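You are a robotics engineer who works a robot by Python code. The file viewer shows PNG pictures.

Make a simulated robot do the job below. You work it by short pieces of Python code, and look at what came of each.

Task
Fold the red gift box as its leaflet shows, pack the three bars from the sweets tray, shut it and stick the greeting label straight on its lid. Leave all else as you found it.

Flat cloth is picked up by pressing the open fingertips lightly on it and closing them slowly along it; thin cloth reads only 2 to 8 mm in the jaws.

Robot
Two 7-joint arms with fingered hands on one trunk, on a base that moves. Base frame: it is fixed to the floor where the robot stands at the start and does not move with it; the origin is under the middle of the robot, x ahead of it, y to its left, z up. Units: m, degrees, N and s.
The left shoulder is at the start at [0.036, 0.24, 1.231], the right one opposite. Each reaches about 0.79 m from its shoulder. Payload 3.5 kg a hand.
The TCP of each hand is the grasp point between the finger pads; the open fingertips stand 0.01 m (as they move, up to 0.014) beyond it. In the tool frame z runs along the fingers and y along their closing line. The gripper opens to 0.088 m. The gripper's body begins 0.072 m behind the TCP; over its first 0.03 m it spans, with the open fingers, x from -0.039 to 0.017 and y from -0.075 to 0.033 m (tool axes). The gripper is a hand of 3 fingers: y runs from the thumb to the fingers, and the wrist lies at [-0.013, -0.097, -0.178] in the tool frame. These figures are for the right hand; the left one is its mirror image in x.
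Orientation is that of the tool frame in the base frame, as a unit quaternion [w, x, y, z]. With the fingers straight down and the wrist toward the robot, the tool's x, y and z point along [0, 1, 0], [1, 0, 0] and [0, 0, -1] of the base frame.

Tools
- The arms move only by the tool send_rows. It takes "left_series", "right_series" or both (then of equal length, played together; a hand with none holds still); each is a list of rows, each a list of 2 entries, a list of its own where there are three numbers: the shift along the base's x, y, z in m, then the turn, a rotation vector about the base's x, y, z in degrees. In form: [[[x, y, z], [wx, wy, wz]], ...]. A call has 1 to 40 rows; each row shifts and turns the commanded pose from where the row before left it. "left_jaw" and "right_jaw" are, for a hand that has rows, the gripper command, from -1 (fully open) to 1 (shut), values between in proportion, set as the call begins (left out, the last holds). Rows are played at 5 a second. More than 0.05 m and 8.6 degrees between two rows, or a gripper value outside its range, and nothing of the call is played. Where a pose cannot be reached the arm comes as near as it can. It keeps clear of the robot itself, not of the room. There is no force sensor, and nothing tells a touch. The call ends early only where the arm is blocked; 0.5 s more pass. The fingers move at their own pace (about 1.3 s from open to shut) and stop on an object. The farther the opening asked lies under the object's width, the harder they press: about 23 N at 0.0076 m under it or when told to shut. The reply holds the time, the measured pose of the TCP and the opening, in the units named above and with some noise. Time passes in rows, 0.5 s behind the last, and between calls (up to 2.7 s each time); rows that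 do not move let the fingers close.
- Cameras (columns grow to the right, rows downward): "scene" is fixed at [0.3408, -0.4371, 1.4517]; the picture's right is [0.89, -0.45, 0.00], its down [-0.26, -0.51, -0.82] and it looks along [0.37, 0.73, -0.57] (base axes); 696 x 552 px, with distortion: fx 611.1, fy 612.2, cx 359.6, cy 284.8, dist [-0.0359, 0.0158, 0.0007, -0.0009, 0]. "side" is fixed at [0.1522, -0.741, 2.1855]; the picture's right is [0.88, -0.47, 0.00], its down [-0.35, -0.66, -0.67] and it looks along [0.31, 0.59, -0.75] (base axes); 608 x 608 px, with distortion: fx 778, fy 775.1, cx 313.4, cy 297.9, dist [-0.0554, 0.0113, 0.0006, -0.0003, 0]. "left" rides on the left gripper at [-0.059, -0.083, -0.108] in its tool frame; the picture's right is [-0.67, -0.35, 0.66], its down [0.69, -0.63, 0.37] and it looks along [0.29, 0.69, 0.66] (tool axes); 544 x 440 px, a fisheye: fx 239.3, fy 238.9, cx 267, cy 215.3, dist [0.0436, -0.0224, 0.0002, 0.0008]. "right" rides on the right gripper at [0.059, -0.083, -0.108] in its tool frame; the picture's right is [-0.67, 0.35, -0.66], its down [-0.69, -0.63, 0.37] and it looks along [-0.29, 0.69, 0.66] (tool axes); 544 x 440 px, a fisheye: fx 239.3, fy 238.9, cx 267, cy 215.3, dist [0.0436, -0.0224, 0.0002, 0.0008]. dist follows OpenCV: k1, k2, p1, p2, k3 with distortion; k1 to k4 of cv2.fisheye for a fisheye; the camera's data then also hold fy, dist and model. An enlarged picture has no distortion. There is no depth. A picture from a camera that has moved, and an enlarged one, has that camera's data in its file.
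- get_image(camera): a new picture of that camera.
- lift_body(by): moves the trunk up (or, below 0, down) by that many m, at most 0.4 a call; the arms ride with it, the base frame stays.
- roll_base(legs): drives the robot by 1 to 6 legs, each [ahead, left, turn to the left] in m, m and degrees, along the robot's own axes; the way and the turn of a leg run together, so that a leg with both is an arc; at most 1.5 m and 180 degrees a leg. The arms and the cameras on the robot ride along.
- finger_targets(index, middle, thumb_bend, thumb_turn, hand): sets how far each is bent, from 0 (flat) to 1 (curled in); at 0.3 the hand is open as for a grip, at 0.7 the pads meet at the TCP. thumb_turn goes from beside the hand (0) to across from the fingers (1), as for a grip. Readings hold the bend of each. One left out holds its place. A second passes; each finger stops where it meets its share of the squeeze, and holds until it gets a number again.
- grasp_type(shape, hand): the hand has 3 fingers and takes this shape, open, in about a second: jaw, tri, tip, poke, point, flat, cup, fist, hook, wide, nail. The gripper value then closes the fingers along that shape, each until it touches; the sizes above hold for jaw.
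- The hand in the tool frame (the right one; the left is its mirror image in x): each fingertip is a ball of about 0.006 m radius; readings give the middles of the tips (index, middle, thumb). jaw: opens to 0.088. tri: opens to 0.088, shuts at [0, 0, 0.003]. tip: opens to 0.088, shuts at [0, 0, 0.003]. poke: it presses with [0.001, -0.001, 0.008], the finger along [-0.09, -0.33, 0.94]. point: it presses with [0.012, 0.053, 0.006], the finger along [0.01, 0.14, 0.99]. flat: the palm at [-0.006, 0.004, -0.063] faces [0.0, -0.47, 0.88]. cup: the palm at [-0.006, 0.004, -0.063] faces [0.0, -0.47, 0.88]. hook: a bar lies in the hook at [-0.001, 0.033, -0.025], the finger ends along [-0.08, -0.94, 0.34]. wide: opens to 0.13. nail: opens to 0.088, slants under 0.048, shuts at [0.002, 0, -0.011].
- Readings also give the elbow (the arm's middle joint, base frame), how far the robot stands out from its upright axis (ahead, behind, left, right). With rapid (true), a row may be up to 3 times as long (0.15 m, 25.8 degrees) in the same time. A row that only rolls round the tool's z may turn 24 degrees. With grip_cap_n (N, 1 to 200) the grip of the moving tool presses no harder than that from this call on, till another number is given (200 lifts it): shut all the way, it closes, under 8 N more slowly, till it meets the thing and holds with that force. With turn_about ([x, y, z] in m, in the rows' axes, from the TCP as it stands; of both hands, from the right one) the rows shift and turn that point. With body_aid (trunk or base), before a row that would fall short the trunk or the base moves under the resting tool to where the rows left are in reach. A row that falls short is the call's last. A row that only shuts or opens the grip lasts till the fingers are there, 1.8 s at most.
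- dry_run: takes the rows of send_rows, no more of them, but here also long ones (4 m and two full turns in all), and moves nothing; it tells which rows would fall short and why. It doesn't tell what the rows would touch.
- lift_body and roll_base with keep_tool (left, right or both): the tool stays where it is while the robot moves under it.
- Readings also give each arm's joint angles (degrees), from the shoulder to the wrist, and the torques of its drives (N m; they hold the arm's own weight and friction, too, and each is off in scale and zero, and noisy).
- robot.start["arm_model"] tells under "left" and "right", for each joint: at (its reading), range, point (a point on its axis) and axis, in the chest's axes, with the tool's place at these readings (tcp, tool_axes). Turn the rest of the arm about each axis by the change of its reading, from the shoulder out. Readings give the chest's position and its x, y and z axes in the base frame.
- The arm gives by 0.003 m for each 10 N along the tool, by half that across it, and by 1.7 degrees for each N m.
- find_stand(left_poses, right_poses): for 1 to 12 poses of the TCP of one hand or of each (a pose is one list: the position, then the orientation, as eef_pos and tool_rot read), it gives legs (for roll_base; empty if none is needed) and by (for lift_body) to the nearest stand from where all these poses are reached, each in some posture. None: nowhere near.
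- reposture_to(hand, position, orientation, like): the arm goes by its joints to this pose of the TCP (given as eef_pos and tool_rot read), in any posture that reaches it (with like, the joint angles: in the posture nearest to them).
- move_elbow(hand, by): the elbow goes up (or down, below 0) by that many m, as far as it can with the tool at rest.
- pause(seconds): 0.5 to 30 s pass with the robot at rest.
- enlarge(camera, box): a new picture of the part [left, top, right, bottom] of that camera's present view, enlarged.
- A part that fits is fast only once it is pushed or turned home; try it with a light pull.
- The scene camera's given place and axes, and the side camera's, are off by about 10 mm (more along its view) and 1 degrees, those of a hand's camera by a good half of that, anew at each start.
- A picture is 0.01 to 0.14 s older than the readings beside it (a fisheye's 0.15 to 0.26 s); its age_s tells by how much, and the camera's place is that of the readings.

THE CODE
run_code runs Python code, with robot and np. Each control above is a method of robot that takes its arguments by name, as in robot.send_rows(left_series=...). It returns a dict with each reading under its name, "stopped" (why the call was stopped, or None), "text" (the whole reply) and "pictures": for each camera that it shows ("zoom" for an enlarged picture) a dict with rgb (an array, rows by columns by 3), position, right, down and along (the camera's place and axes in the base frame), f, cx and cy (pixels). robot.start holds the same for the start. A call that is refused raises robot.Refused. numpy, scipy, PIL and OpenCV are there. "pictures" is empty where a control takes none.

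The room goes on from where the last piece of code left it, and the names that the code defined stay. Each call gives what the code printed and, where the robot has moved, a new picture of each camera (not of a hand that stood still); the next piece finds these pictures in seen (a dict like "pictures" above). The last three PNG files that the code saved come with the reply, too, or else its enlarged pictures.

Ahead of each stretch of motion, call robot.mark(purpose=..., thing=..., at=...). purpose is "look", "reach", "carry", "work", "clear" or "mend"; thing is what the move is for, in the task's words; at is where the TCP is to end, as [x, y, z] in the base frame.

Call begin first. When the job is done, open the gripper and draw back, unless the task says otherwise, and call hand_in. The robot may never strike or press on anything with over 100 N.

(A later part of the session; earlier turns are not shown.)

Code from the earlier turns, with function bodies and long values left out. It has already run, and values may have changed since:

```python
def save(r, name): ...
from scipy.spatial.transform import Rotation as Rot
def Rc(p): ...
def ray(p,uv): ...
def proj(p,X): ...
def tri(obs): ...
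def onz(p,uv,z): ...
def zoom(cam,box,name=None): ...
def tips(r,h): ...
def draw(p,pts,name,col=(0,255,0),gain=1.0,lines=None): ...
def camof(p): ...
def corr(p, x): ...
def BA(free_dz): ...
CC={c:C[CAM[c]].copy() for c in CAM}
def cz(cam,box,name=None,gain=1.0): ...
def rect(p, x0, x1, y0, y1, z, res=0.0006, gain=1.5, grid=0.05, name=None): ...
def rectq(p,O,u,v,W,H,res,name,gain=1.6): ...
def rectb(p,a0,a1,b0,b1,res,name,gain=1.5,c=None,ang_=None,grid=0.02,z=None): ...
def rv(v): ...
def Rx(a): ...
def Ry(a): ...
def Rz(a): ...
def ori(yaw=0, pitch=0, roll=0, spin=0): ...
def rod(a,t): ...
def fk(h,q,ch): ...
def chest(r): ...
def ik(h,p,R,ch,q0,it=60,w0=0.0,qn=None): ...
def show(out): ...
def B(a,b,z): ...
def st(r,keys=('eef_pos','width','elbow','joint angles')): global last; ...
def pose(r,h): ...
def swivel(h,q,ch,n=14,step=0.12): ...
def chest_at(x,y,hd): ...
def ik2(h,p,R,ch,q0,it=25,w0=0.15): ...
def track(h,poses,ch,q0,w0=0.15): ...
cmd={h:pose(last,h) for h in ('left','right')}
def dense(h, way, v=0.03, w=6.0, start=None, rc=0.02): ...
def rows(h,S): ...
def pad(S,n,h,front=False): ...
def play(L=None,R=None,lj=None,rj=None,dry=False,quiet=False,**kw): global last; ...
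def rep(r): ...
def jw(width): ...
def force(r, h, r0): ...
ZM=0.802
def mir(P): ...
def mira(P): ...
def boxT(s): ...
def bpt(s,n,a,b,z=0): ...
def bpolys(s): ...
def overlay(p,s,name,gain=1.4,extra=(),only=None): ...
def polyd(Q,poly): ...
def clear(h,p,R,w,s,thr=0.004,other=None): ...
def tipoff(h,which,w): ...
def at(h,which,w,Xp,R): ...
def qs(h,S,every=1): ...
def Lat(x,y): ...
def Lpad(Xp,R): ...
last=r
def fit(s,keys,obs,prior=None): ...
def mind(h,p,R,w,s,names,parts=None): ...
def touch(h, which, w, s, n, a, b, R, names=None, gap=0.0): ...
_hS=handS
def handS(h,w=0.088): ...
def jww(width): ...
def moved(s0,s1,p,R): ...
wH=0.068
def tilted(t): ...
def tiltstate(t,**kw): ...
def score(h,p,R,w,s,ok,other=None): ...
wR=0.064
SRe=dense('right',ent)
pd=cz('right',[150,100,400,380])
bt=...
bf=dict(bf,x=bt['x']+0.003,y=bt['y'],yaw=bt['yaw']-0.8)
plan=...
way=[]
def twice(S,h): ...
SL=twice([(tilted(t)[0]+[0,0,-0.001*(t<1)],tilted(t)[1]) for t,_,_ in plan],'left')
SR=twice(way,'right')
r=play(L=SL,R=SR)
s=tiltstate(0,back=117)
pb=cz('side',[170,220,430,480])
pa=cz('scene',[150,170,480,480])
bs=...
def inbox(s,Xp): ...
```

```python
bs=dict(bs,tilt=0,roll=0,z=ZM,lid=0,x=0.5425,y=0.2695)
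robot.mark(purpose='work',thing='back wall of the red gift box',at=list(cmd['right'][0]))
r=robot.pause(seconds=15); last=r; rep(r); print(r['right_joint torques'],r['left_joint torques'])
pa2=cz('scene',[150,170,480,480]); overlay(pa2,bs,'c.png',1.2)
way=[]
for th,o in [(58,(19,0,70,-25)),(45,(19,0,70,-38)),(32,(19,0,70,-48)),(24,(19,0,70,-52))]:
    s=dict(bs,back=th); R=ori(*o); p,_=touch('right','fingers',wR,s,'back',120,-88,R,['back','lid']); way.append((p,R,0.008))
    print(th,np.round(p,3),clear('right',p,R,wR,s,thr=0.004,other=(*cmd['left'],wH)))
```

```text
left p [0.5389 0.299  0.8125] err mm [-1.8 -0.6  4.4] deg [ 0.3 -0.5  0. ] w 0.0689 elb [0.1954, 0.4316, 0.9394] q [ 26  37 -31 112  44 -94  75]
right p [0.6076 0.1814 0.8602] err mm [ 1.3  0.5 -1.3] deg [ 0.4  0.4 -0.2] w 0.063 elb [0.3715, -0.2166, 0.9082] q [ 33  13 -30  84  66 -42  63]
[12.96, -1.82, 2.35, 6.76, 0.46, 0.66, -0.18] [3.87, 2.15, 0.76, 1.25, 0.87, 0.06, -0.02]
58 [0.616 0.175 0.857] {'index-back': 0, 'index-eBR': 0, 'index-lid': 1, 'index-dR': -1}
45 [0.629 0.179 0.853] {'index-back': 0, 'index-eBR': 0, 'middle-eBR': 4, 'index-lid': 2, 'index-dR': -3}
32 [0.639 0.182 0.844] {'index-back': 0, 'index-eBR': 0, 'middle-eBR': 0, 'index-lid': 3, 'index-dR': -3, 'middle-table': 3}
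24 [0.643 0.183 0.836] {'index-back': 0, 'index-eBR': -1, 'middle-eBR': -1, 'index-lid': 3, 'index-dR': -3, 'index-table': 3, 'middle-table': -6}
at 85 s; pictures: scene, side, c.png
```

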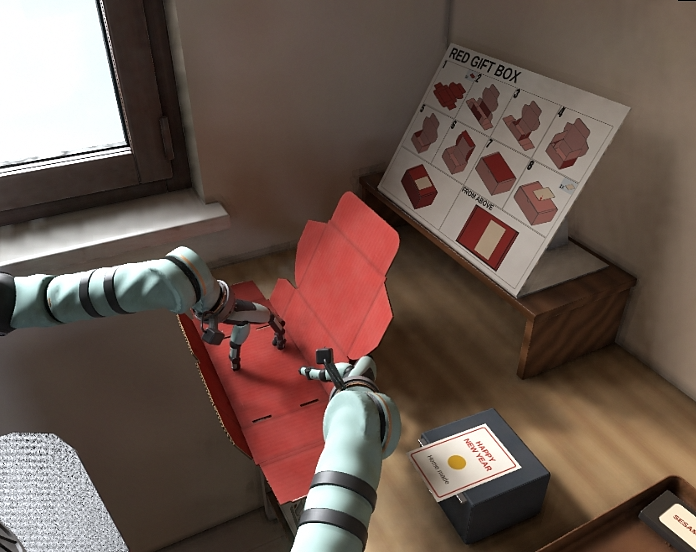

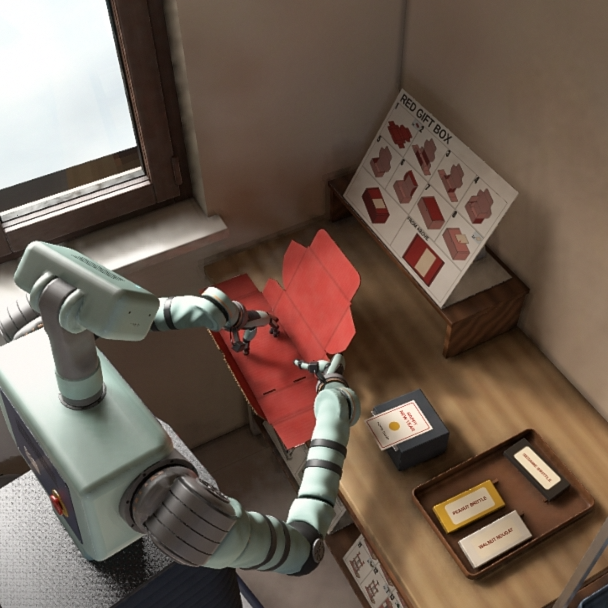

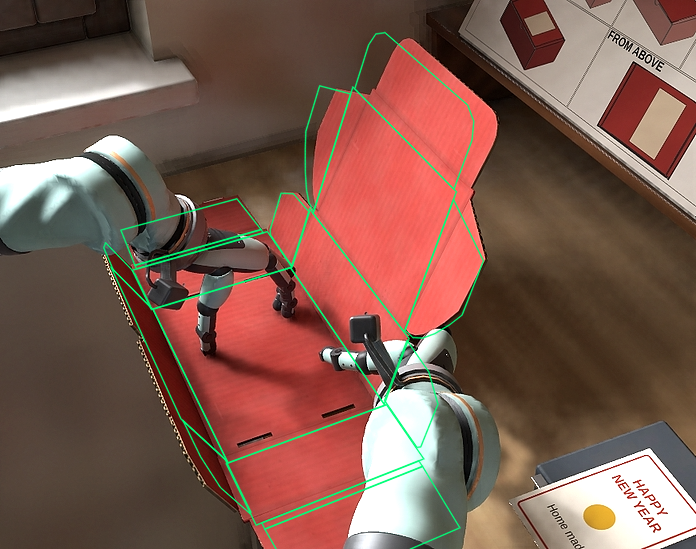

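```python
bs=fit(dict(bs,back=63),['x','y','yaw','back'],[(pa2,'floor',(-36.5,-100.5,1.4),(255,440)),(pa2,'floor',(36.5,-100.5,1.4),(338,411)),(pa2,'dL',(244,156,1.4),(336,88)),(pa2,'dR',(139,-97,1.4),(409,333)),(pa2,'eBL',(119,168,1.4),(284,193))])
way=[]
for th,o in [(52,(19,0,70,-28)),(42,(19,0,70,-40)),(31,(19,0,70,-50))]:
    s=dict(bs,back=th); R=ori(*o); p,_=touch('right','fingers',wR,s,'back',121,-86,R,['back','lid']); way.append((p,R,0.008))
    print(th,np.round(p,3),clear('right',p,R,wR,s,thr=0.004,other=(*cmd['left'],wH)))
SR=dense('right',way)
robot.mark(purpose='mend',thing='back wall of the red gift box',at=list(SR[-1][0]))
r=play(R=SR); print(r['right_joint torques'])
pb=cz('side',[170,220,430,480]); overlay(pb,dict(bs,back=31),'b.png',1.2)
pa=cz('scene',[150,170,480,480]); overlay(pa,dict(bs,back=31),'a.png',1.2)
```

```text
{'x': 0.539, 'y': 0.2726, 'yaw': -0.3, 'back': 62.2} res [ 0  1  1  1  1  1 -4 -2  0  0]
52 [0.617 0.179 0.855] {'index-back': 0, 'index-eBR': 0, 'index-lid': 1, 'index-dR': -3}
42 [0.627 0.183 0.852] {'index-back': 0, 'index-eBR': 1, 'index-lid': 1, 'index-dR': -4}
31 [0.637 0.186 0.844] {'index-back': 0, 'index-eBR': 1, 'middle-eBR': 1, 'index-lid': 2, 'index-dR': -5, 'middle-table': 3}
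left p [0.5384 0.2987 0.812 ] err mm [-2.3 -0.9  3.9] deg [ 0.3 -0.7 -0.2] w 0.0692 elb [0.1961, 0.4302, 0.9403] q [ 25  37 -31 112  43 -94  75]
right p [0.6372 0.1866 0.8439] err mm [ 0.7  0.9 -0.2] deg [ 0.1  0.1 -0.1] w 0.0648 elb [0.4252, -0.1916, 0.955] q [ 46  14 -34  73  71 -66 111]
[13.72, 0.4, 3.42, 5.04, 0.14, 0.52, -0.19]
at 87 s; pictures: scene, right, side, b.png, a.png
```

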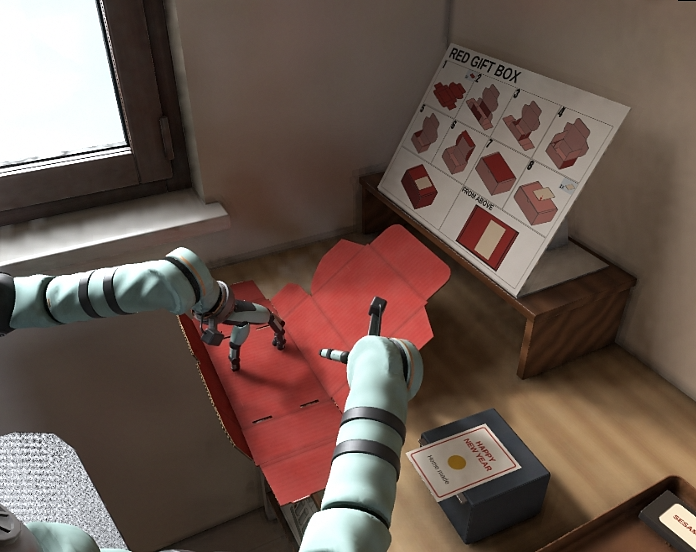

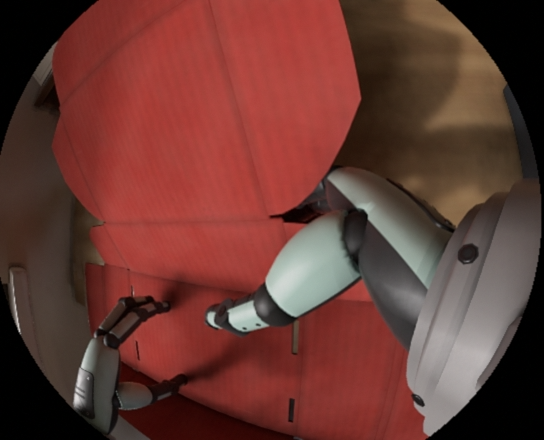

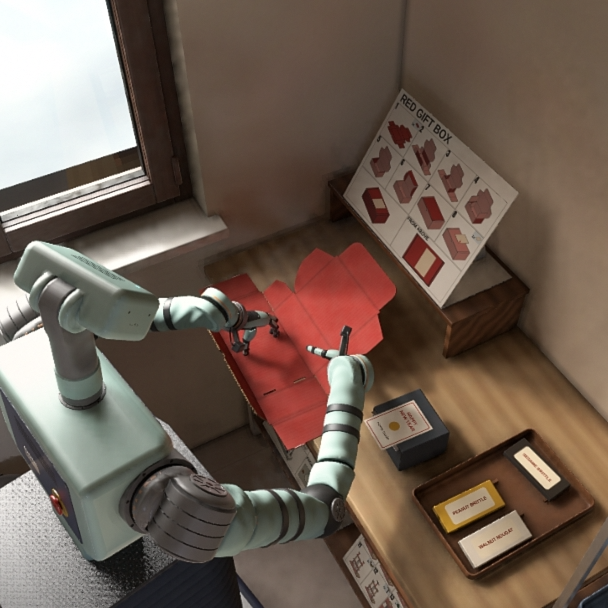

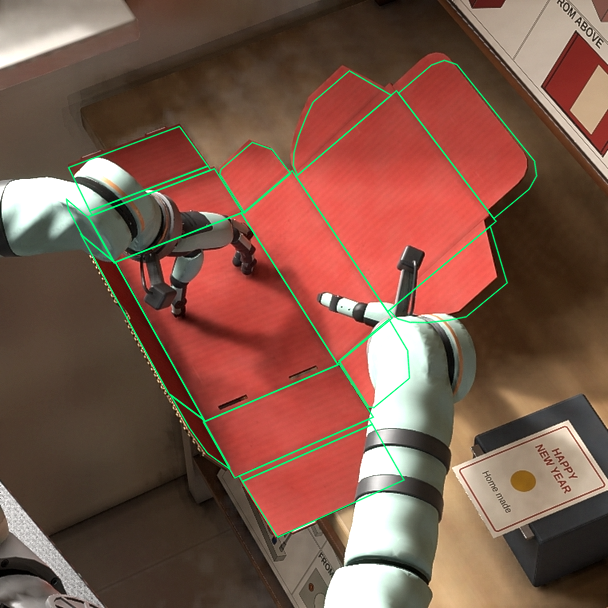

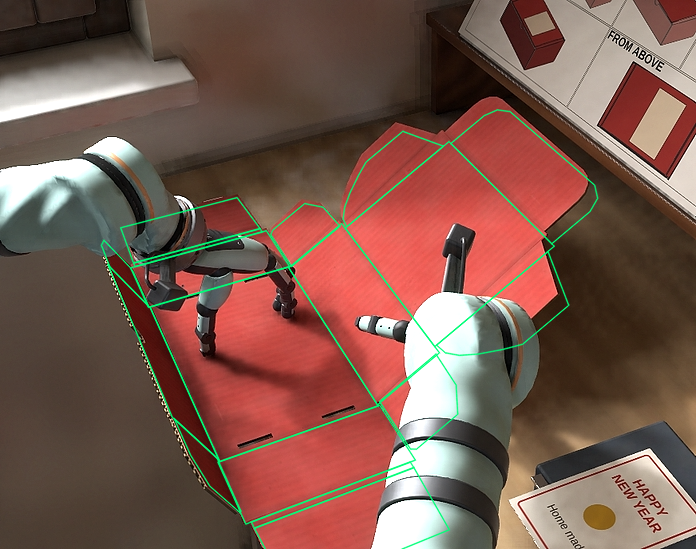

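```python
q1=cz('scene',[165,300,305,500],'a.png',1.4)
q2=cz('side',[200,310,330,450],'b.png',1.4)
q3=cz('right',[40,180,330,440],'c.png',1.6)
for q,n in ((q1,'a.png'),(q2,'b.png'),(q3,'c.png')): overlay(q,dict(bs,front=62,back=33),n,1.4,only=['front','eFR','eFL','floor'])
```

```text
at 87 s; pictures: a.png, b.png, c.png
```

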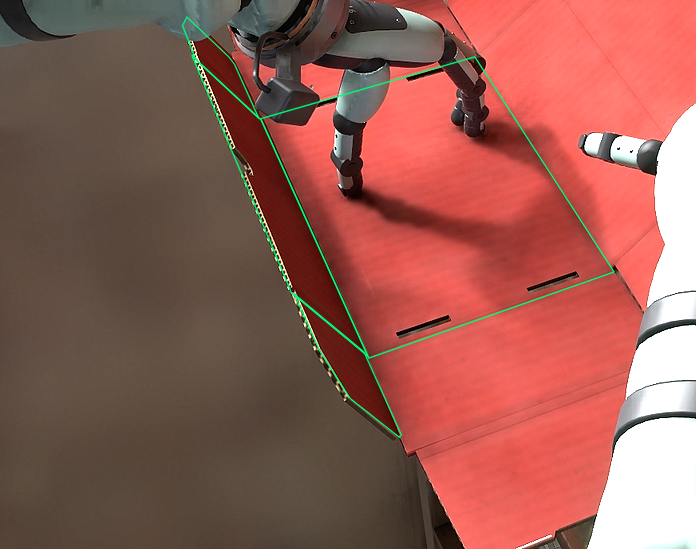

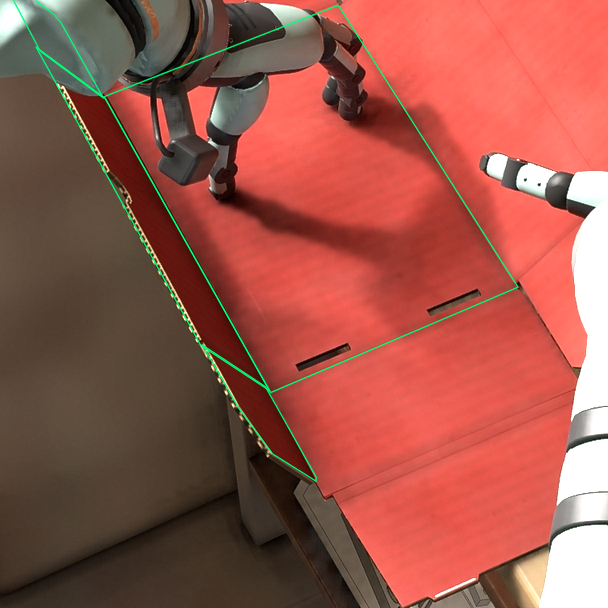

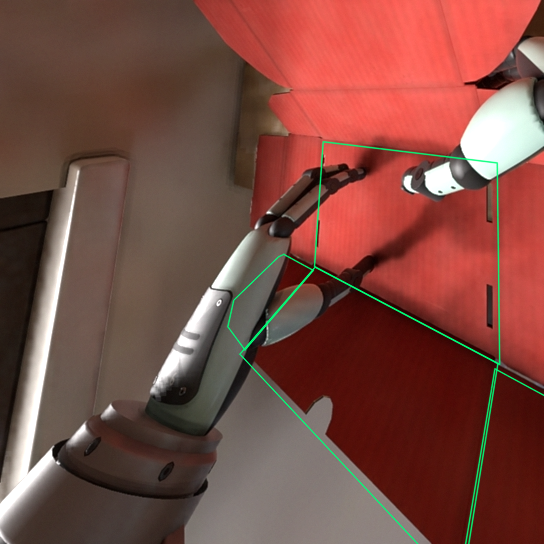

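```python
bs.update(front=63,back=33)
pl_,Rl_=cmd['left']
SL=dense('left',[(pl_+[-0.004,0,0.018],Rl_,0.008),(pl_+[-0.022,-0.025,0.03],ori(-8,0),0.015)],w=7)
for i,(p,R) in enumerate(SL): print(clear('left',p,R,wH,bs,thr=0.006,other=(*cmd['right'],wR)))
robot.mark(purpose='mend',thing='floor of the red gift box',at=[0.53,0.23,0.80])
r=play(L=SL,quiet=True)
r=robot.grasp_type(shape='flat',hand='left'); last=r; rep(r); print(r['left_fingertips'],r['left_bend'],tips(r,'left'))
q1=cz('scene',[170,250,340,400],'a.png',1.4)
q2=cz('side',[200,270,340,410],'b.png',1.4)
```

```text
{'index-floor': 3, 'middle-floor': 3, 'thumb-floor': 3, 'index-table': 5, 'middle-table': 5}
{}
{}
{}
{}
{}
left p [0.5173 0.2743 0.8385] err mm [-1.4 -0.3  0.4] deg [-0.3  0.2  0.3] w 0.0805 elb [0.1918, 0.4615, 0.966] q [ 26  44 -32 119  56 -87  58]
right p [0.6381 0.1881 0.8435] err mm [ 1.6  2.4 -0.6] deg [ 0.  -0.  -0.1] w 0.0625 elb [0.4258, -0.1929, 0.9573] q [ 46  13 -34  73  71 -66 111]
[[-0.0089, 0.0793, -0.0188], [0.0081, 0.0847, -0.0114], [-0.0418, 0.0432, -0.037]] [0.02, 0.05, 0.33, 0.11] [[0.5948 0.255  0.8572]
 [0.6024 0.271  0.8496]
 [0.5546 0.2273 0.8756]]
at 89 s; pictures: scene, left, side, a.png, b.png
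```

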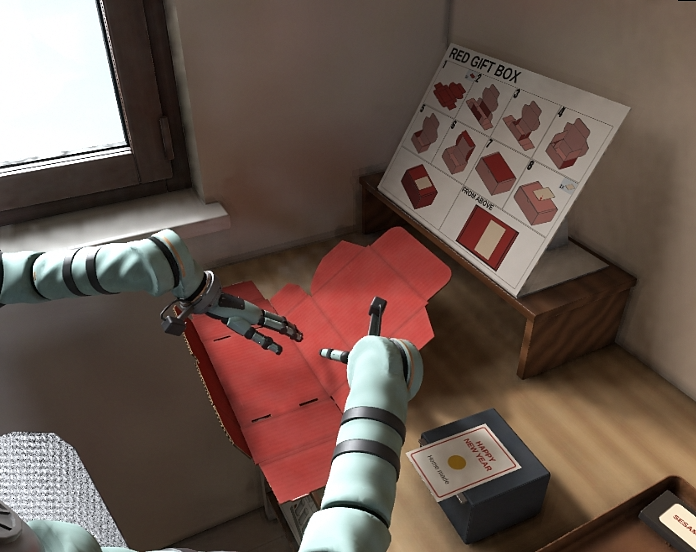

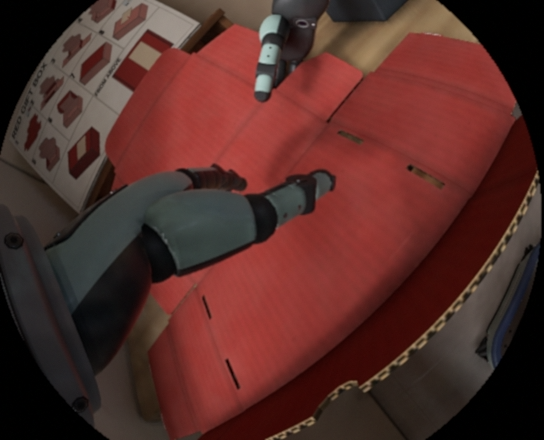

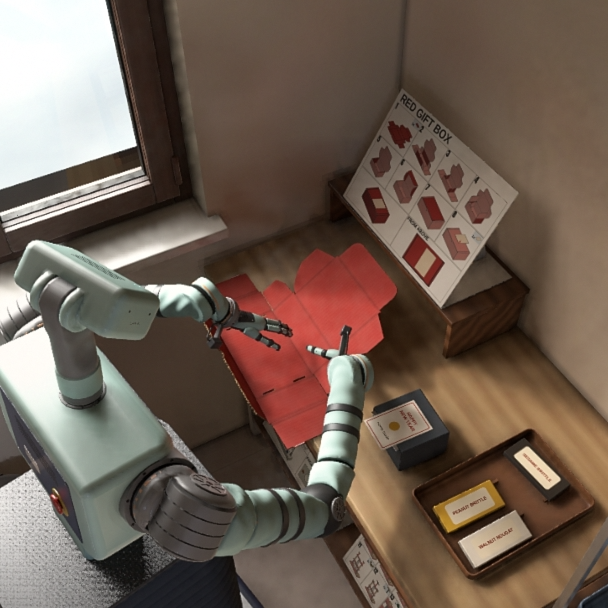

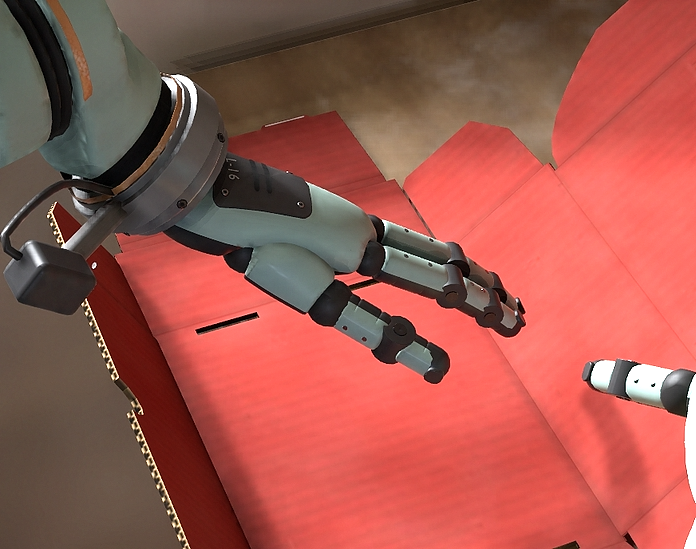

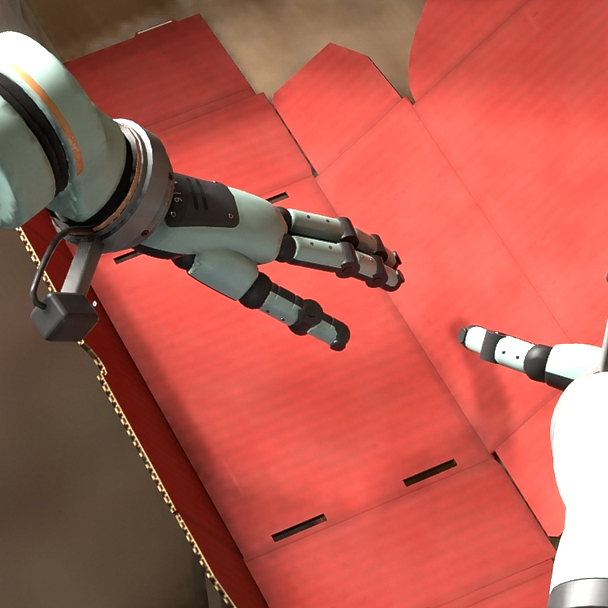

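```python
_hS2=handS
def handS(h,w=0.088):
    if w>=0: return _hS2(h,w)
    Cc,rr,nn=_hS(h,0.088); Cc=Cc.copy(); sg=1 if h=='left' else -1
    ch={'index':[(-0.006,0.026,-0.067),(-0.007,0.056,-0.047),(-0.008,0.072,-0.029),(-0.009,0.079,-0.019)],'middle':[(0.011,0.030,-0.070),(0.009,0.066,-0.049),(0.008,0.080,-0.026),(0.008,0.085,-0.0114)],'thumb':[(-0.014,-0.02,-0.082),(-0.028,0.008,-0.064),(-0.038,0.03,-0.049),(-0.042,0.043,-0.037)]}
    for n,c in ch.items():
        c=np.array(c)*[sg,1,1]; Cc[nn==n]=np.concatenate([np.linspace(a,b,5) for a,b in zip(c[:-1],c[1:])])
    return Cc,rr,nn
Cc,rr,nn=handS('left',-1); pm,Rm=pose(last,'left'); draw(q1,Rm.apply(Cc[4::5])+pm,'a.png',gain=1.4)
RLf=ori(-24,8,3); tipM=np.array([0.008,0.085,-0.0114])
pLf=bpt(bs,'floor',42,-70,5.0)-RLf.apply(tipM)
print(pLf,clear('left',pLf,RLf,-1,bs,thr=0.012,other=(*cmd['right'],wR)))
wR=0.088
plan=[(36,(19,0,70,-48)),(52,(21,0,71,-42)),(68,(24,0,72,-35)),(85,(24,0,71,-27)),(100,(20,0,70,-20)),(113,(15,0,69,-12)),(125,(10,0,68,-5)),(134,(6,0,67,0))]
way=[]
for th,o in plan:
    s=dict(bs,back=th); R=ori(*o); p,_=touch('right','fingers',wR,s,'back',122,-88,R,['back','lid']); way.append((p,R,0.016))
    print(th,np.round(p,3),clear('right',p,R,wR,s,thr=0.006,other=(pLf,RLf,-1)),{k:v for k,v in clear('left',pLf,RLf,-1,s,thr=0.005).items() if 'floor' not in k and 'table' not in k})
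```

```text
[0.5024 0.2298 0.7835] {'index-floor': 3, 'middle-floor': -2, 'palm-front': 0, 'thumb-front': 9, 'wrist-front': 6, 'index-table': 6, 'middle-table': 0, 'HANDS middle-thumb': 47}
36 [0.63  0.183 0.852] {'index-back': 0, 'index-eBR': 0, 'middle-eBR': 1, 'index-lid': 4, 'index-dR': -6, 'middle-table': 4, 'HANDS thumb-middle': 48} {'palm-front': 0}
52 [0.616 0.179 0.868] {'index-back': 0, 'index-eBR': 1, 'middle-eBR': 5, 'index-lid': 2, 'index-dR': -6} {'palm-front': 0}
68 [0.598 0.174 0.877] {'index-back': 0, 'middle-back': 3, 'index-eBR': 1, 'index-lid': 1, 'index-dR': -3} {'palm-front': 0}
85 [0.579 0.171 0.878] {'index-back': 1, 'middle-back': 0, 'index-eBR': 2, 'middle-eBR': 5, 'index-lid': 2, 'index-dR': 1, 'HANDS middle-middle': 44} {'palm-front': 0}
100 [0.563 0.172 0.875] {'index-back': 4, 'middle-back': 0, 'index-eBR': 5, 'middle-eBR': 5, 'index-lid': 4, 'index-dR': 4, 'HANDS middle-middle': 36} {'palm-front': 0}
113 [0.549 0.173 0.867] {'index-back': 5, 'middle-back': 0, 'index-eBR': 6, 'middle-eBR': 5, 'index-lid': 6, 'index-dR': 6, 'HANDS thumb-thumb': 28} {'palm-front': 0}
125 [0.537 0.175 0.859] {'middle-back': 0, 'middle-eBR': 5, 'thumb-dR': 5, 'HANDS thumb-thumb': 15} {'palm-front': 0}
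134 [0.529 0.177 0.851] {'middle-back': 0, 'middle-eBR': 4, 'thumb-dR': 0, 'HANDS thumb-thumb': 10} {'palm-front': 0, 'middle-back': -1, 'middle-lid': 0, 'wrist-tuck': -3}
at 89 s; pictures: a.png
```

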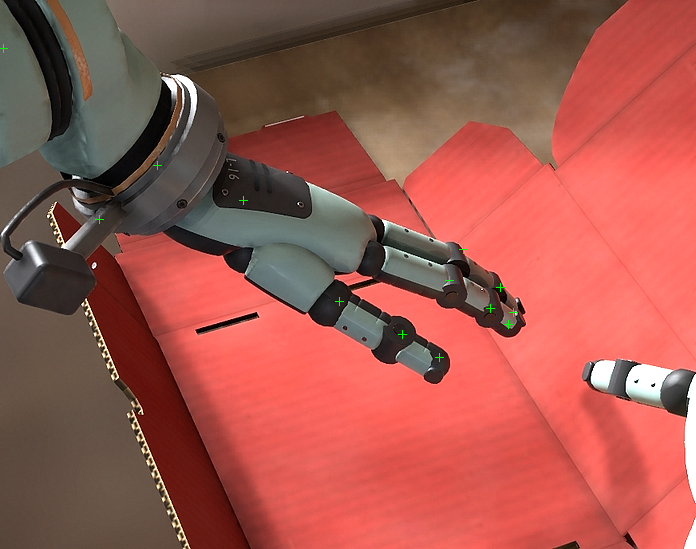

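```python
RLf=ori(-27,6,3)
pLf=bpt(bs,'floor',42,-68,4.0)-RLf.apply(tipM)
print(pLf,clear('left',pLf,RLf,-1,bs,thr=0.012,other=(*cmd['right'],0.064)))
plan=[(36,(19,0,70,-48)),(52,(21,0,71,-42)),(68,(24,0,72,-35)),(85,(24,0,71,-27)),(100,(23,0,70,-20)),(113,(22,0,69,-12)),(125,(22,0,68,-4)),(134,(22,0,67,2))]
way=[]
for th,o in plan:
    s=dict(bs,back=th); R=ori(*o); p,_=touch('right','fingers',wR,s,'back',122,-88,R,['back','lid']); way.append((p,R,0.016))
    print(th,np.round(p,3),clear('right',p,R,wR,s,thr=0.005,other=(pLf,RLf,-1)),{k:v for k,v in clear('left',pLf,RLf,-1,s,thr=0.005).items() if 'floor' not in k and 'table' not in k})
SL=dense('left',[(pLf+[0,0.005,0.03],RLf,0.02),(pLf+[0,0,0.008],RLf,0.012),(pLf,RLf,0.004)])
qs('left',SL,20)
r0=last
robot.mark(purpose='reach',thing='floor of the red gift box',at=list(pLf))
r=play(L=SL); print(inbox(bs,tips(r,'left')),r['left_bend'])
play(R=dense('right',way),dry=True);
```

```text
[0.5032 0.2361 0.7854] {'index-floor': 3, 'middle-floor': -3, 'palm-front': 5, 'wrist-front': 9, 'index-table': 5, 'middle-table': -1, 'HANDS middle-thumb': 48}
36 [0.63  0.183 0.852] {'index-back': 0, 'index-eBR': 0, 'middle-eBR': 1, 'index-lid': 4, 'index-dR': -6, 'middle-table': 4, 'HANDS thumb-middle': 48} {}
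52 [0.616 0.179 0.868] {'index-back': 0, 'index-eBR': 1, 'middle-eBR': 5, 'index-lid': 2, 'index-dR': -6} {}
68 [0.598 0.174 0.877] {'index-back': 0, 'middle-back': 3, 'index-eBR': 1, 'index-lid': 1, 'index-dR': -3} {}
85 [0.579 0.171 0.878] {'index-back': 1, 'middle-back': 0, 'index-eBR': 2, 'index-lid': 2, 'index-dR': 1, 'HANDS middle-middle': 45} {}
100 [0.563 0.17  0.875] {'index-back': 4, 'middle-back': 0, 'index-eBR': 5, 'index-lid': 4, 'index-dR': 5, 'HANDS middle-middle': 37} {}
113 [0.55  0.168 0.867] {'middle-back': 0, 'HANDS middle-middle': 30} {}
125 [0.54  0.165 0.858] {'middle-back': 0, 'HANDS middle-middle': 23} {}
134 [0.533 0.163 0.849] {'middle-back': 0, 'HANDS middle-index': 18} {'middle-back': -2, 'middle-lid': 0, 'wrist-lid': 2, 'wrist-tuck': -13}
7 [0.503 0.236 0.785] [ 26  49 -46 115  45 -58  38] err 0.000 0 elb [0.18 0.47 0.97] wr [0.4  0.29 0.95]
left p [0.5026 0.2357 0.786 ] err mm [-0.6 -0.4  0.6] deg [-0.1  0.1  0.4] w 0.0805 elb [0.165, 0.4569, 0.95] q [ 21  44 -38 116  47 -63  32]
right p [0.6383 0.1881 0.8436] err mm [ 1.8  2.4 -0.5] deg [ 0.  -0.  -0.1] w 0.0637 elb [0.4258, -0.1929, 0.9573] q [ 46  13 -34  73  71 -66 111]
[[ 29. -82.  13.]
 [ 43. -68.   7.]
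 [-14. -89.  26.]] [0.0, 0.01, 0.7, 0.0]
10 rows; every row is in reach
right fingertips at the last pose, as now bent (base frame): [[0.566, 0.184, 0.852], [0.569, 0.179, 0.84], [0.497, 0.151, 0.846]]
at 91 s; pictures: scene, left, side
```

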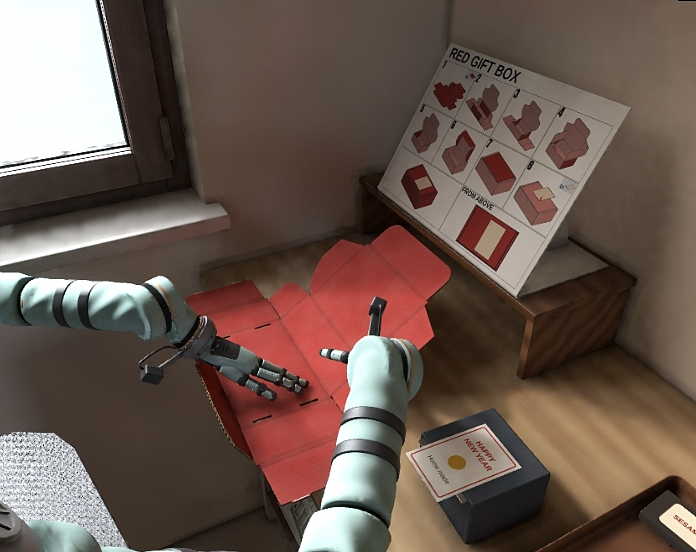

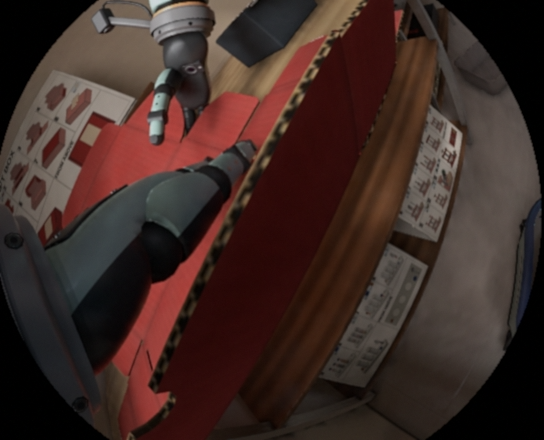

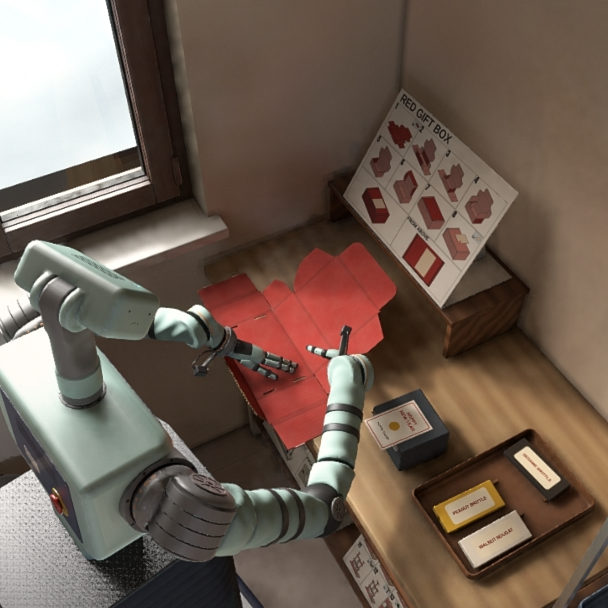

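```python
RL2=ori(-27,4,4); pL2=bpt(bs,'floor',42,-68,-1.5)-RL2.apply(tipM)
SL=dense('left',[(pL2,RL2,0.004)],w=1.5)
SR=[cmd['right']]*2+dense('right',way)
robot.mark(purpose='work',thing='back wall of the red gift box',at=list(SR[-1][0]))
r=play(L=SL,R=SR,rj=-1); print(tips(r,'right'),r['right_joint torques'],tips(r,'left'))
s=dict(bs,back=132)
pb=cz('side',[170,240,410,480]); overlay(pb,s,'b.png',1.2)
pa=cz('scene',[120,190,450,510]); overlay(pa,s,'a.png',1.2)
```

```text
left p [0.5008 0.2354 0.7858] err mm [-1.9 -1.1  3.1] deg [-0.3 -0.6 -0.4] w 0.0 elb [0.1693, 0.4547, 0.9504] q [ 22  44 -39 116  47 -65  32]
right p [0.5341 0.1648 0.8486] err mm [ 1.2  1.7 -0.5] deg [-0.1 -0.2 -0.1] w 0.0882 elb [0.3583, -0.2732, 0.9069] q [ 28  23 -42  96  65 -28  52]
[[0.5789 0.1878 0.8541]
 [0.5809 0.1845 0.8405]
 [0.4876 0.1463 0.8462]] [8.36, 0.66, 0.87, 5.06, 0.43, -0.05, -0.14] [[0.5651 0.1884 0.8125]
 [0.5792 0.2015 0.8073]
 [0.5223 0.1825 0.826 ]]
at 94 s; pictures: scene, right, left, side, b.png, a.png
```

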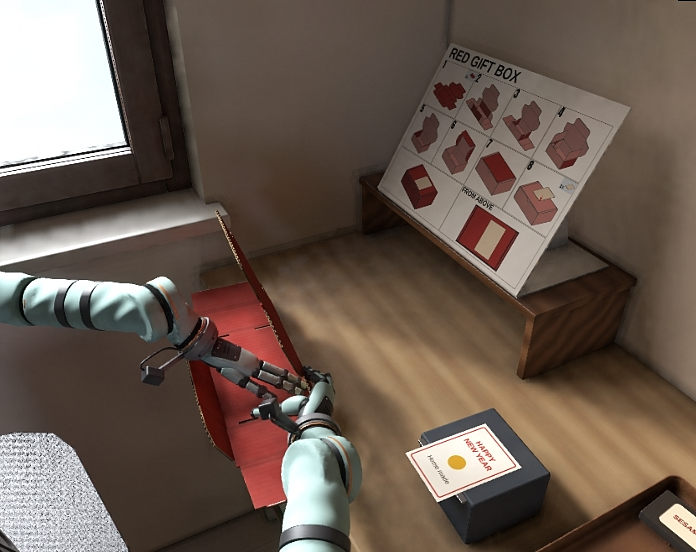

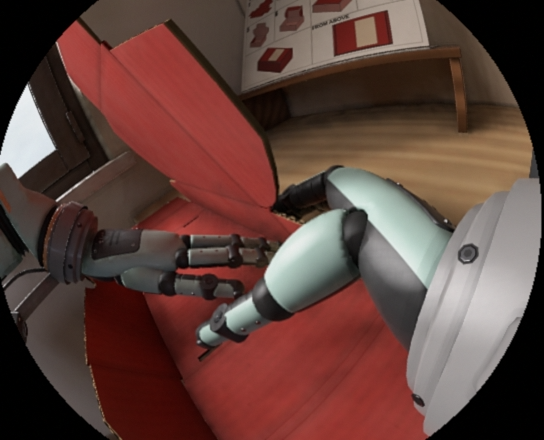

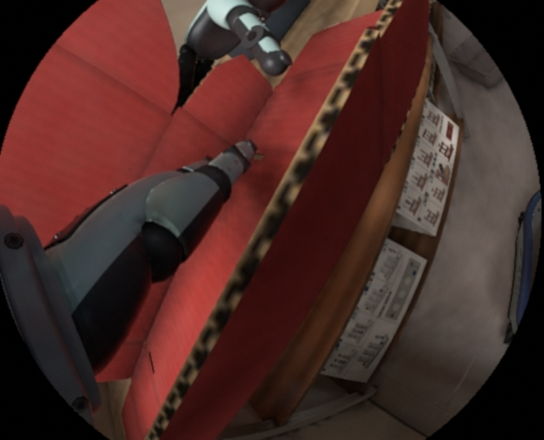

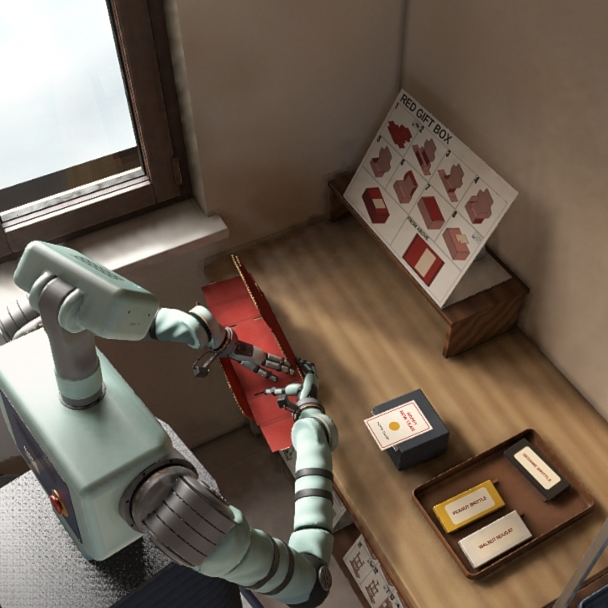

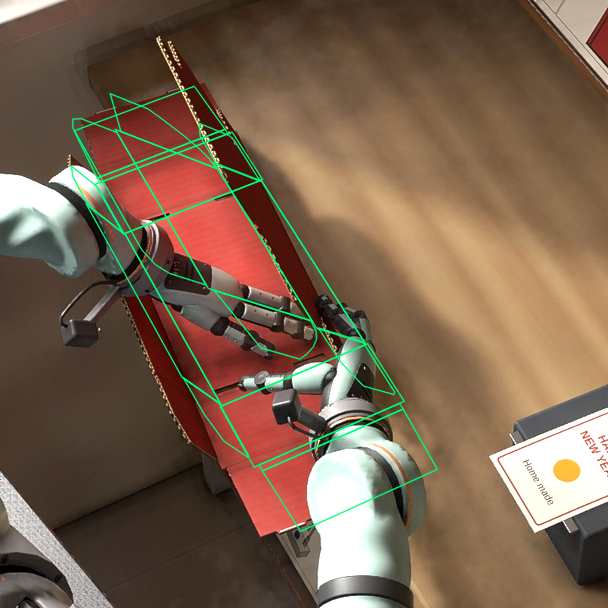

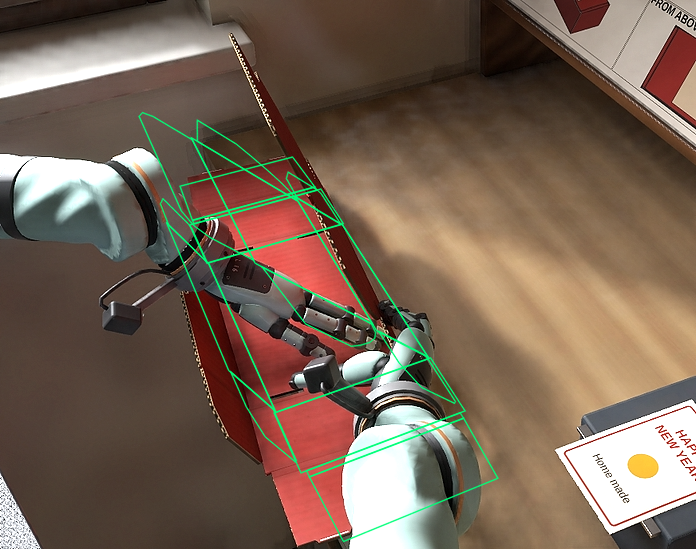

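```python
pr=corr(seen['right'],CC['right']); pl=corr(seen['left'],CC['left'])
bs=fit(dict(bs,back=108,x=0.52,yaw=-6),['x','y','yaw','back','front','tilt','roll','z'],[(pb,'floor',(-36.5,-100.5,1.4),(232,385)),(pb,'floor',(36.5,-100.5,1.4),(309,360)),(pb,'iR',(-63,-247.5,1.4),(260,536)),(pb,'iL',(63,247.5,1.4),(201,83)),(pb,'eFR',(-119,-168,0),(189,443)),(pb,'floor',(-36.5,100.5,1.4),(157,217)),
(pa,'floor',(-36.5,-100.5,1.4),(289,393)),(pa,'eFR',(-119,-168,0),(223,436)),(pa,'iL',(63,247.5,1.4),(300,155)),(pa,'iL',(-63,247.5,1.4),(188,178)),
(pr,'dR',(244,-156,1.4),(165,22)),(pr,'dR',(139,-97,1.4),(272,208)),(pr,'floor',(-69,-107,1.4),(182,382)),(pr,'eBL',(119,168,1.4),(170,181))])
overlay(pb,bs,'b.png',1.2); overlay(pa,bs,'a.png',1.2)
print(inbox(bs,tips(last,'left')),inbox(bs,tips(last,'right')))
print(clear('left',*pose(last,'left'),-1,bs,thr=0.008),clear('right',*pose(last,'right'),0.088,bs,thr=0.008))
```

```text
{'x': 0.5294, 'y': 0.276, 'yaw': -4.9, 'back': 110.6, 'front': 57.8, 'tilt': -1.0, 'roll': 0.1, 'z': 0.8026} res [ -1   1   1  -1   2  -1   3   0  -1   0  -1   2  -2   0   3   2   1  -1  -1  -1   0   0 -10   1  -1  -2   3   5]
[[ 43. -84.  11.]
 [ 56. -70.   6.]
 [  1. -94.  24.]] [[  56.  -83.   53.]
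 [  59.  -87.   39.]
 [ -31. -133.   43.]]
{'index-floor': 1, 'middle-floor': -4, 'middle-back': 4, 'index-table': 4, 'middle-table': -2} {'index-back': -2, 'middle-back': -3, 'index-eBR': 1, 'middle-eBR': 6, 'index-lid': 4, 'index-dR': 5}
at 94 s; pictures: b.png, a.png
```

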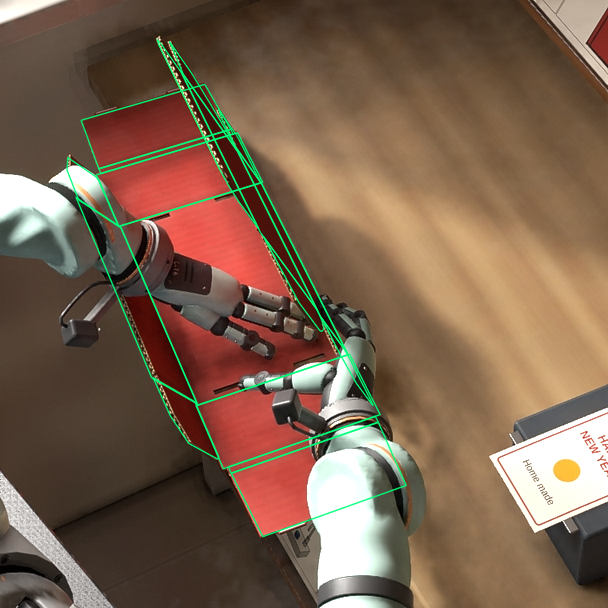

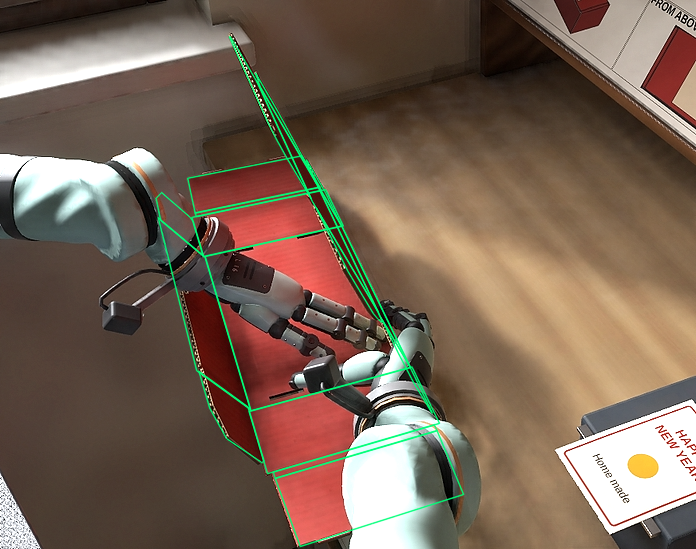

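```python
bs.update(tilt=0,roll=0,z=ZM)
b1=dict(bs,x=bs['x']+0.02,back=131)
RL3=ori(-29,5,4); pL3=bpt(b1,'floor',48.5,-78,-0.5)-RL3.apply(tipM)
RR3=ori(18,0,67,8); pR3,_=touch('right','fingers',0.088,b1,'back',121,-82,RR3,['back','lid'],gap=-0.002)
print(pR3-cmd['right'][0],pL3-cmd['left'][0],clear('right',pR3,RR3,0.088,b1,thr=0.006,other=(pL3,RL3,-1)),clear('left',pL3+[0,0,0.003],RL3,-1,b1,thr=0.006))
SL=dense('left',[(pL3,RL3,0.003)],w=1.5); SR=dense('right',[(pR3,RR3)],v=np.linalg.norm(pR3-cmd['right'][0])/len(SL)+1e-5,w=3)
robot.mark(purpose='work',thing='back wall of the red gift box',at=list(SR[-1][0]))
r=play(L=SL,R=SR); print(inbox(b1,tips(r,'right')),r['right_joint torques'],inbox(b1,tips(r,'left')))
pb=cz('side',[170,240,410,480]); overlay(pb,b1,'b.png',1.2)
pa=cz('scene',[120,190,450,510]); overlay(pa,b1,'a.png',1.2)
```

```text
[ 0.0039  0.0077 -0.0061] [ 0.0118 -0.0077 -0.0005] {'index-back': 3, 'middle-back': -2, 'HANDS middle-middle': 5} {'index-floor': 1, 'middle-floor': -5, 'middle-back': -3, 'middle-lid': 0, 'wrist-tuck': -4, 'index-table': 4, 'middle-table': -2}
left p [0.5126 0.2304 0.7845] err mm [-1.9  1.6  2.3] deg [-0.  -0.7  0.2] w 0.0 elb [0.1751, 0.4485, 0.9517] q [ 23  42 -40 114  47 -63  30]
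right p [0.5408 0.1704 0.8431] err mm [ 3.9 -0.4  0.1] deg [ 0.  -0.1 -0.4] w 0.087 elb [0.3489, -0.2705, 0.9044] q [ 27  22 -44  93  63 -20  45]
[[  41.  -81.   51.]
 [  47.  -85.   38.]
 [ -44. -127.   34.]] [7.99, -1.95, -0.22, 5.95, 0.33, -0.35, -0.12] [[  34.  -92.   10.]
 [  49.  -73.    5.]
 [  -9. -100.   23.]]
at 96 s; pictures: scene, right, left, side, b.png, a.png
```

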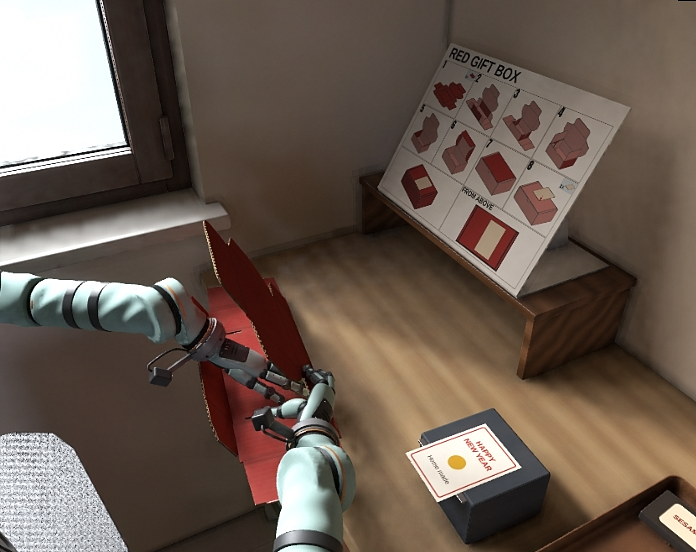

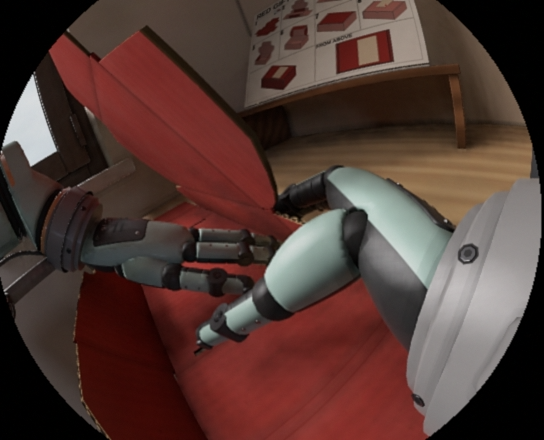

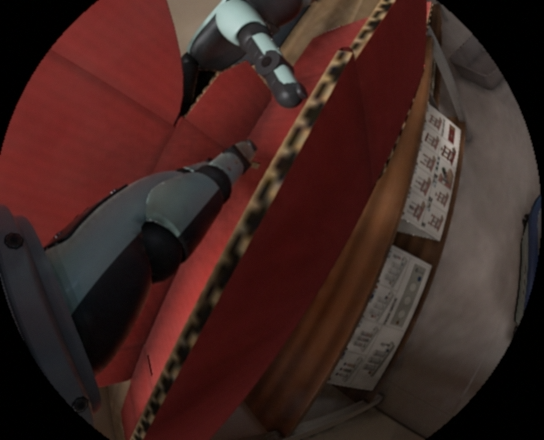

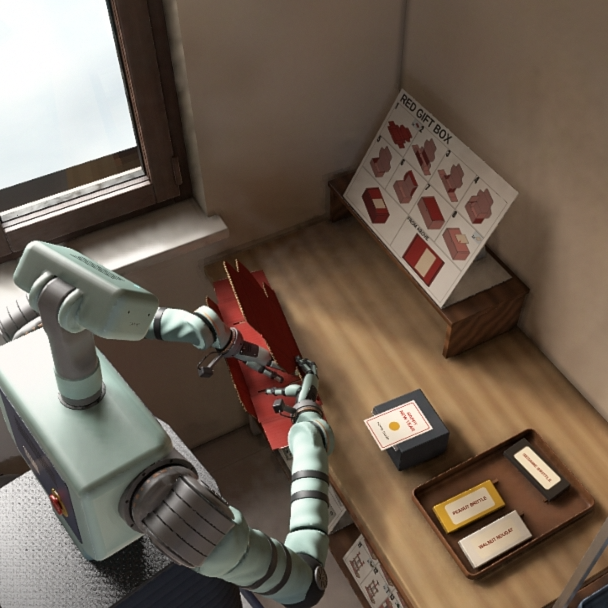

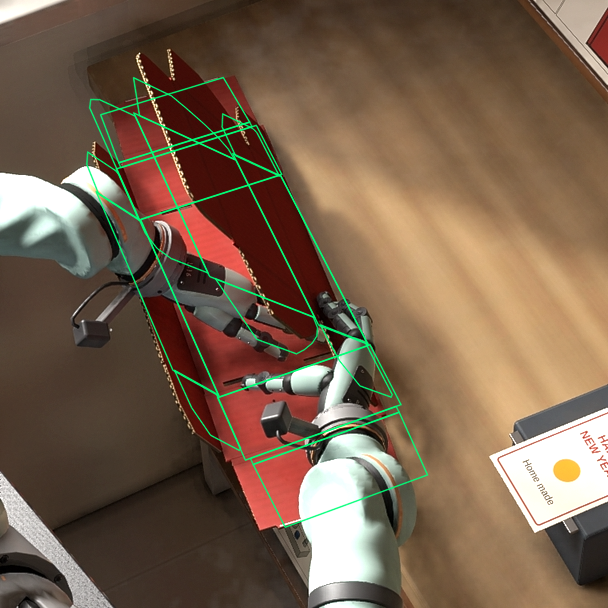

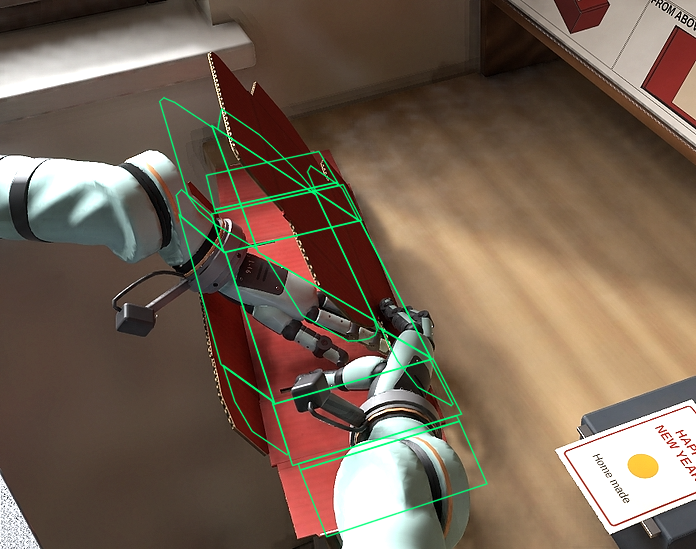

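```python
pr=corr(seen['right'],CC['right'])
bs=fit(dict(bs,back=118,x=0.545,yaw=-9),['x','y','yaw','back','front'],[(pb,'floor',(-36.5,-100.5,1.4),(239,379)),(pb,'floor',(36.5,-100.5,1.4),(319,356)),(pb,'iR',(-63,-247.5,1.4),(258,530)),(pb,'iL',(63,247.5,1.4),(234,76)),(pb,'eFR',(-119,-168,0),(194,434)),(pb,'dL',(244,156,0),(169,50)),
(pa,'eFR',(-119,-168,0),(230,426)),(pa,'iL',(63,247.5,1.4),(330,151)),(pa,'dL',(244,156,0),(254,82)),
(pr,'dR',(244,-156,1.4),(143,28)),(pr,'dR',(139,-97,1.4),(273,210)),(pr,'eBL',(119,168,1.4),(176,186))])
overlay(pb,bs,'b.png',1.2)
print(inbox(bs,tips(last,'left')),inbox(bs,tips(last,'right')))
print(clear('left',*pose(last,'left'),-1,bs,thr=0.008),clear('right',*pose(last,'right'),0.088,bs,thr=0.008))
q=cz('right',[180,170,330,320],'c.png',2.0)
q=cz('scene',[255,345,345,425],'a.png',2.0)
```

```text
{'x': 0.5451, 'y': 0.2761, 'yaw': -8.0, 'back': 117.2, 'front': 59.1} res [  1   0   2   0   5   0  -1   0   0   0   3  -4   4   4  -3  -1   4  -3  -6   0 -10   0   3   5]
[[  43.  -89.   10.]
 [  57.  -70.    5.]
 [   1. -100.   23.]] [[  49.  -79.   51.]
 [  56.  -82.   38.]
 [ -33. -128.   34.]]
{'index-floor': 1, 'middle-floor': -5, 'middle-back': 2, 'index-table': 4, 'middle-table': -2} {'index-back': 0, 'middle-back': -2, 'index-eBR': 4, 'palm-eBR': 6, 'index-lid': 6, 'index-dR': 7}
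at 96 s; pictures: b.png, c.png, a.png
```

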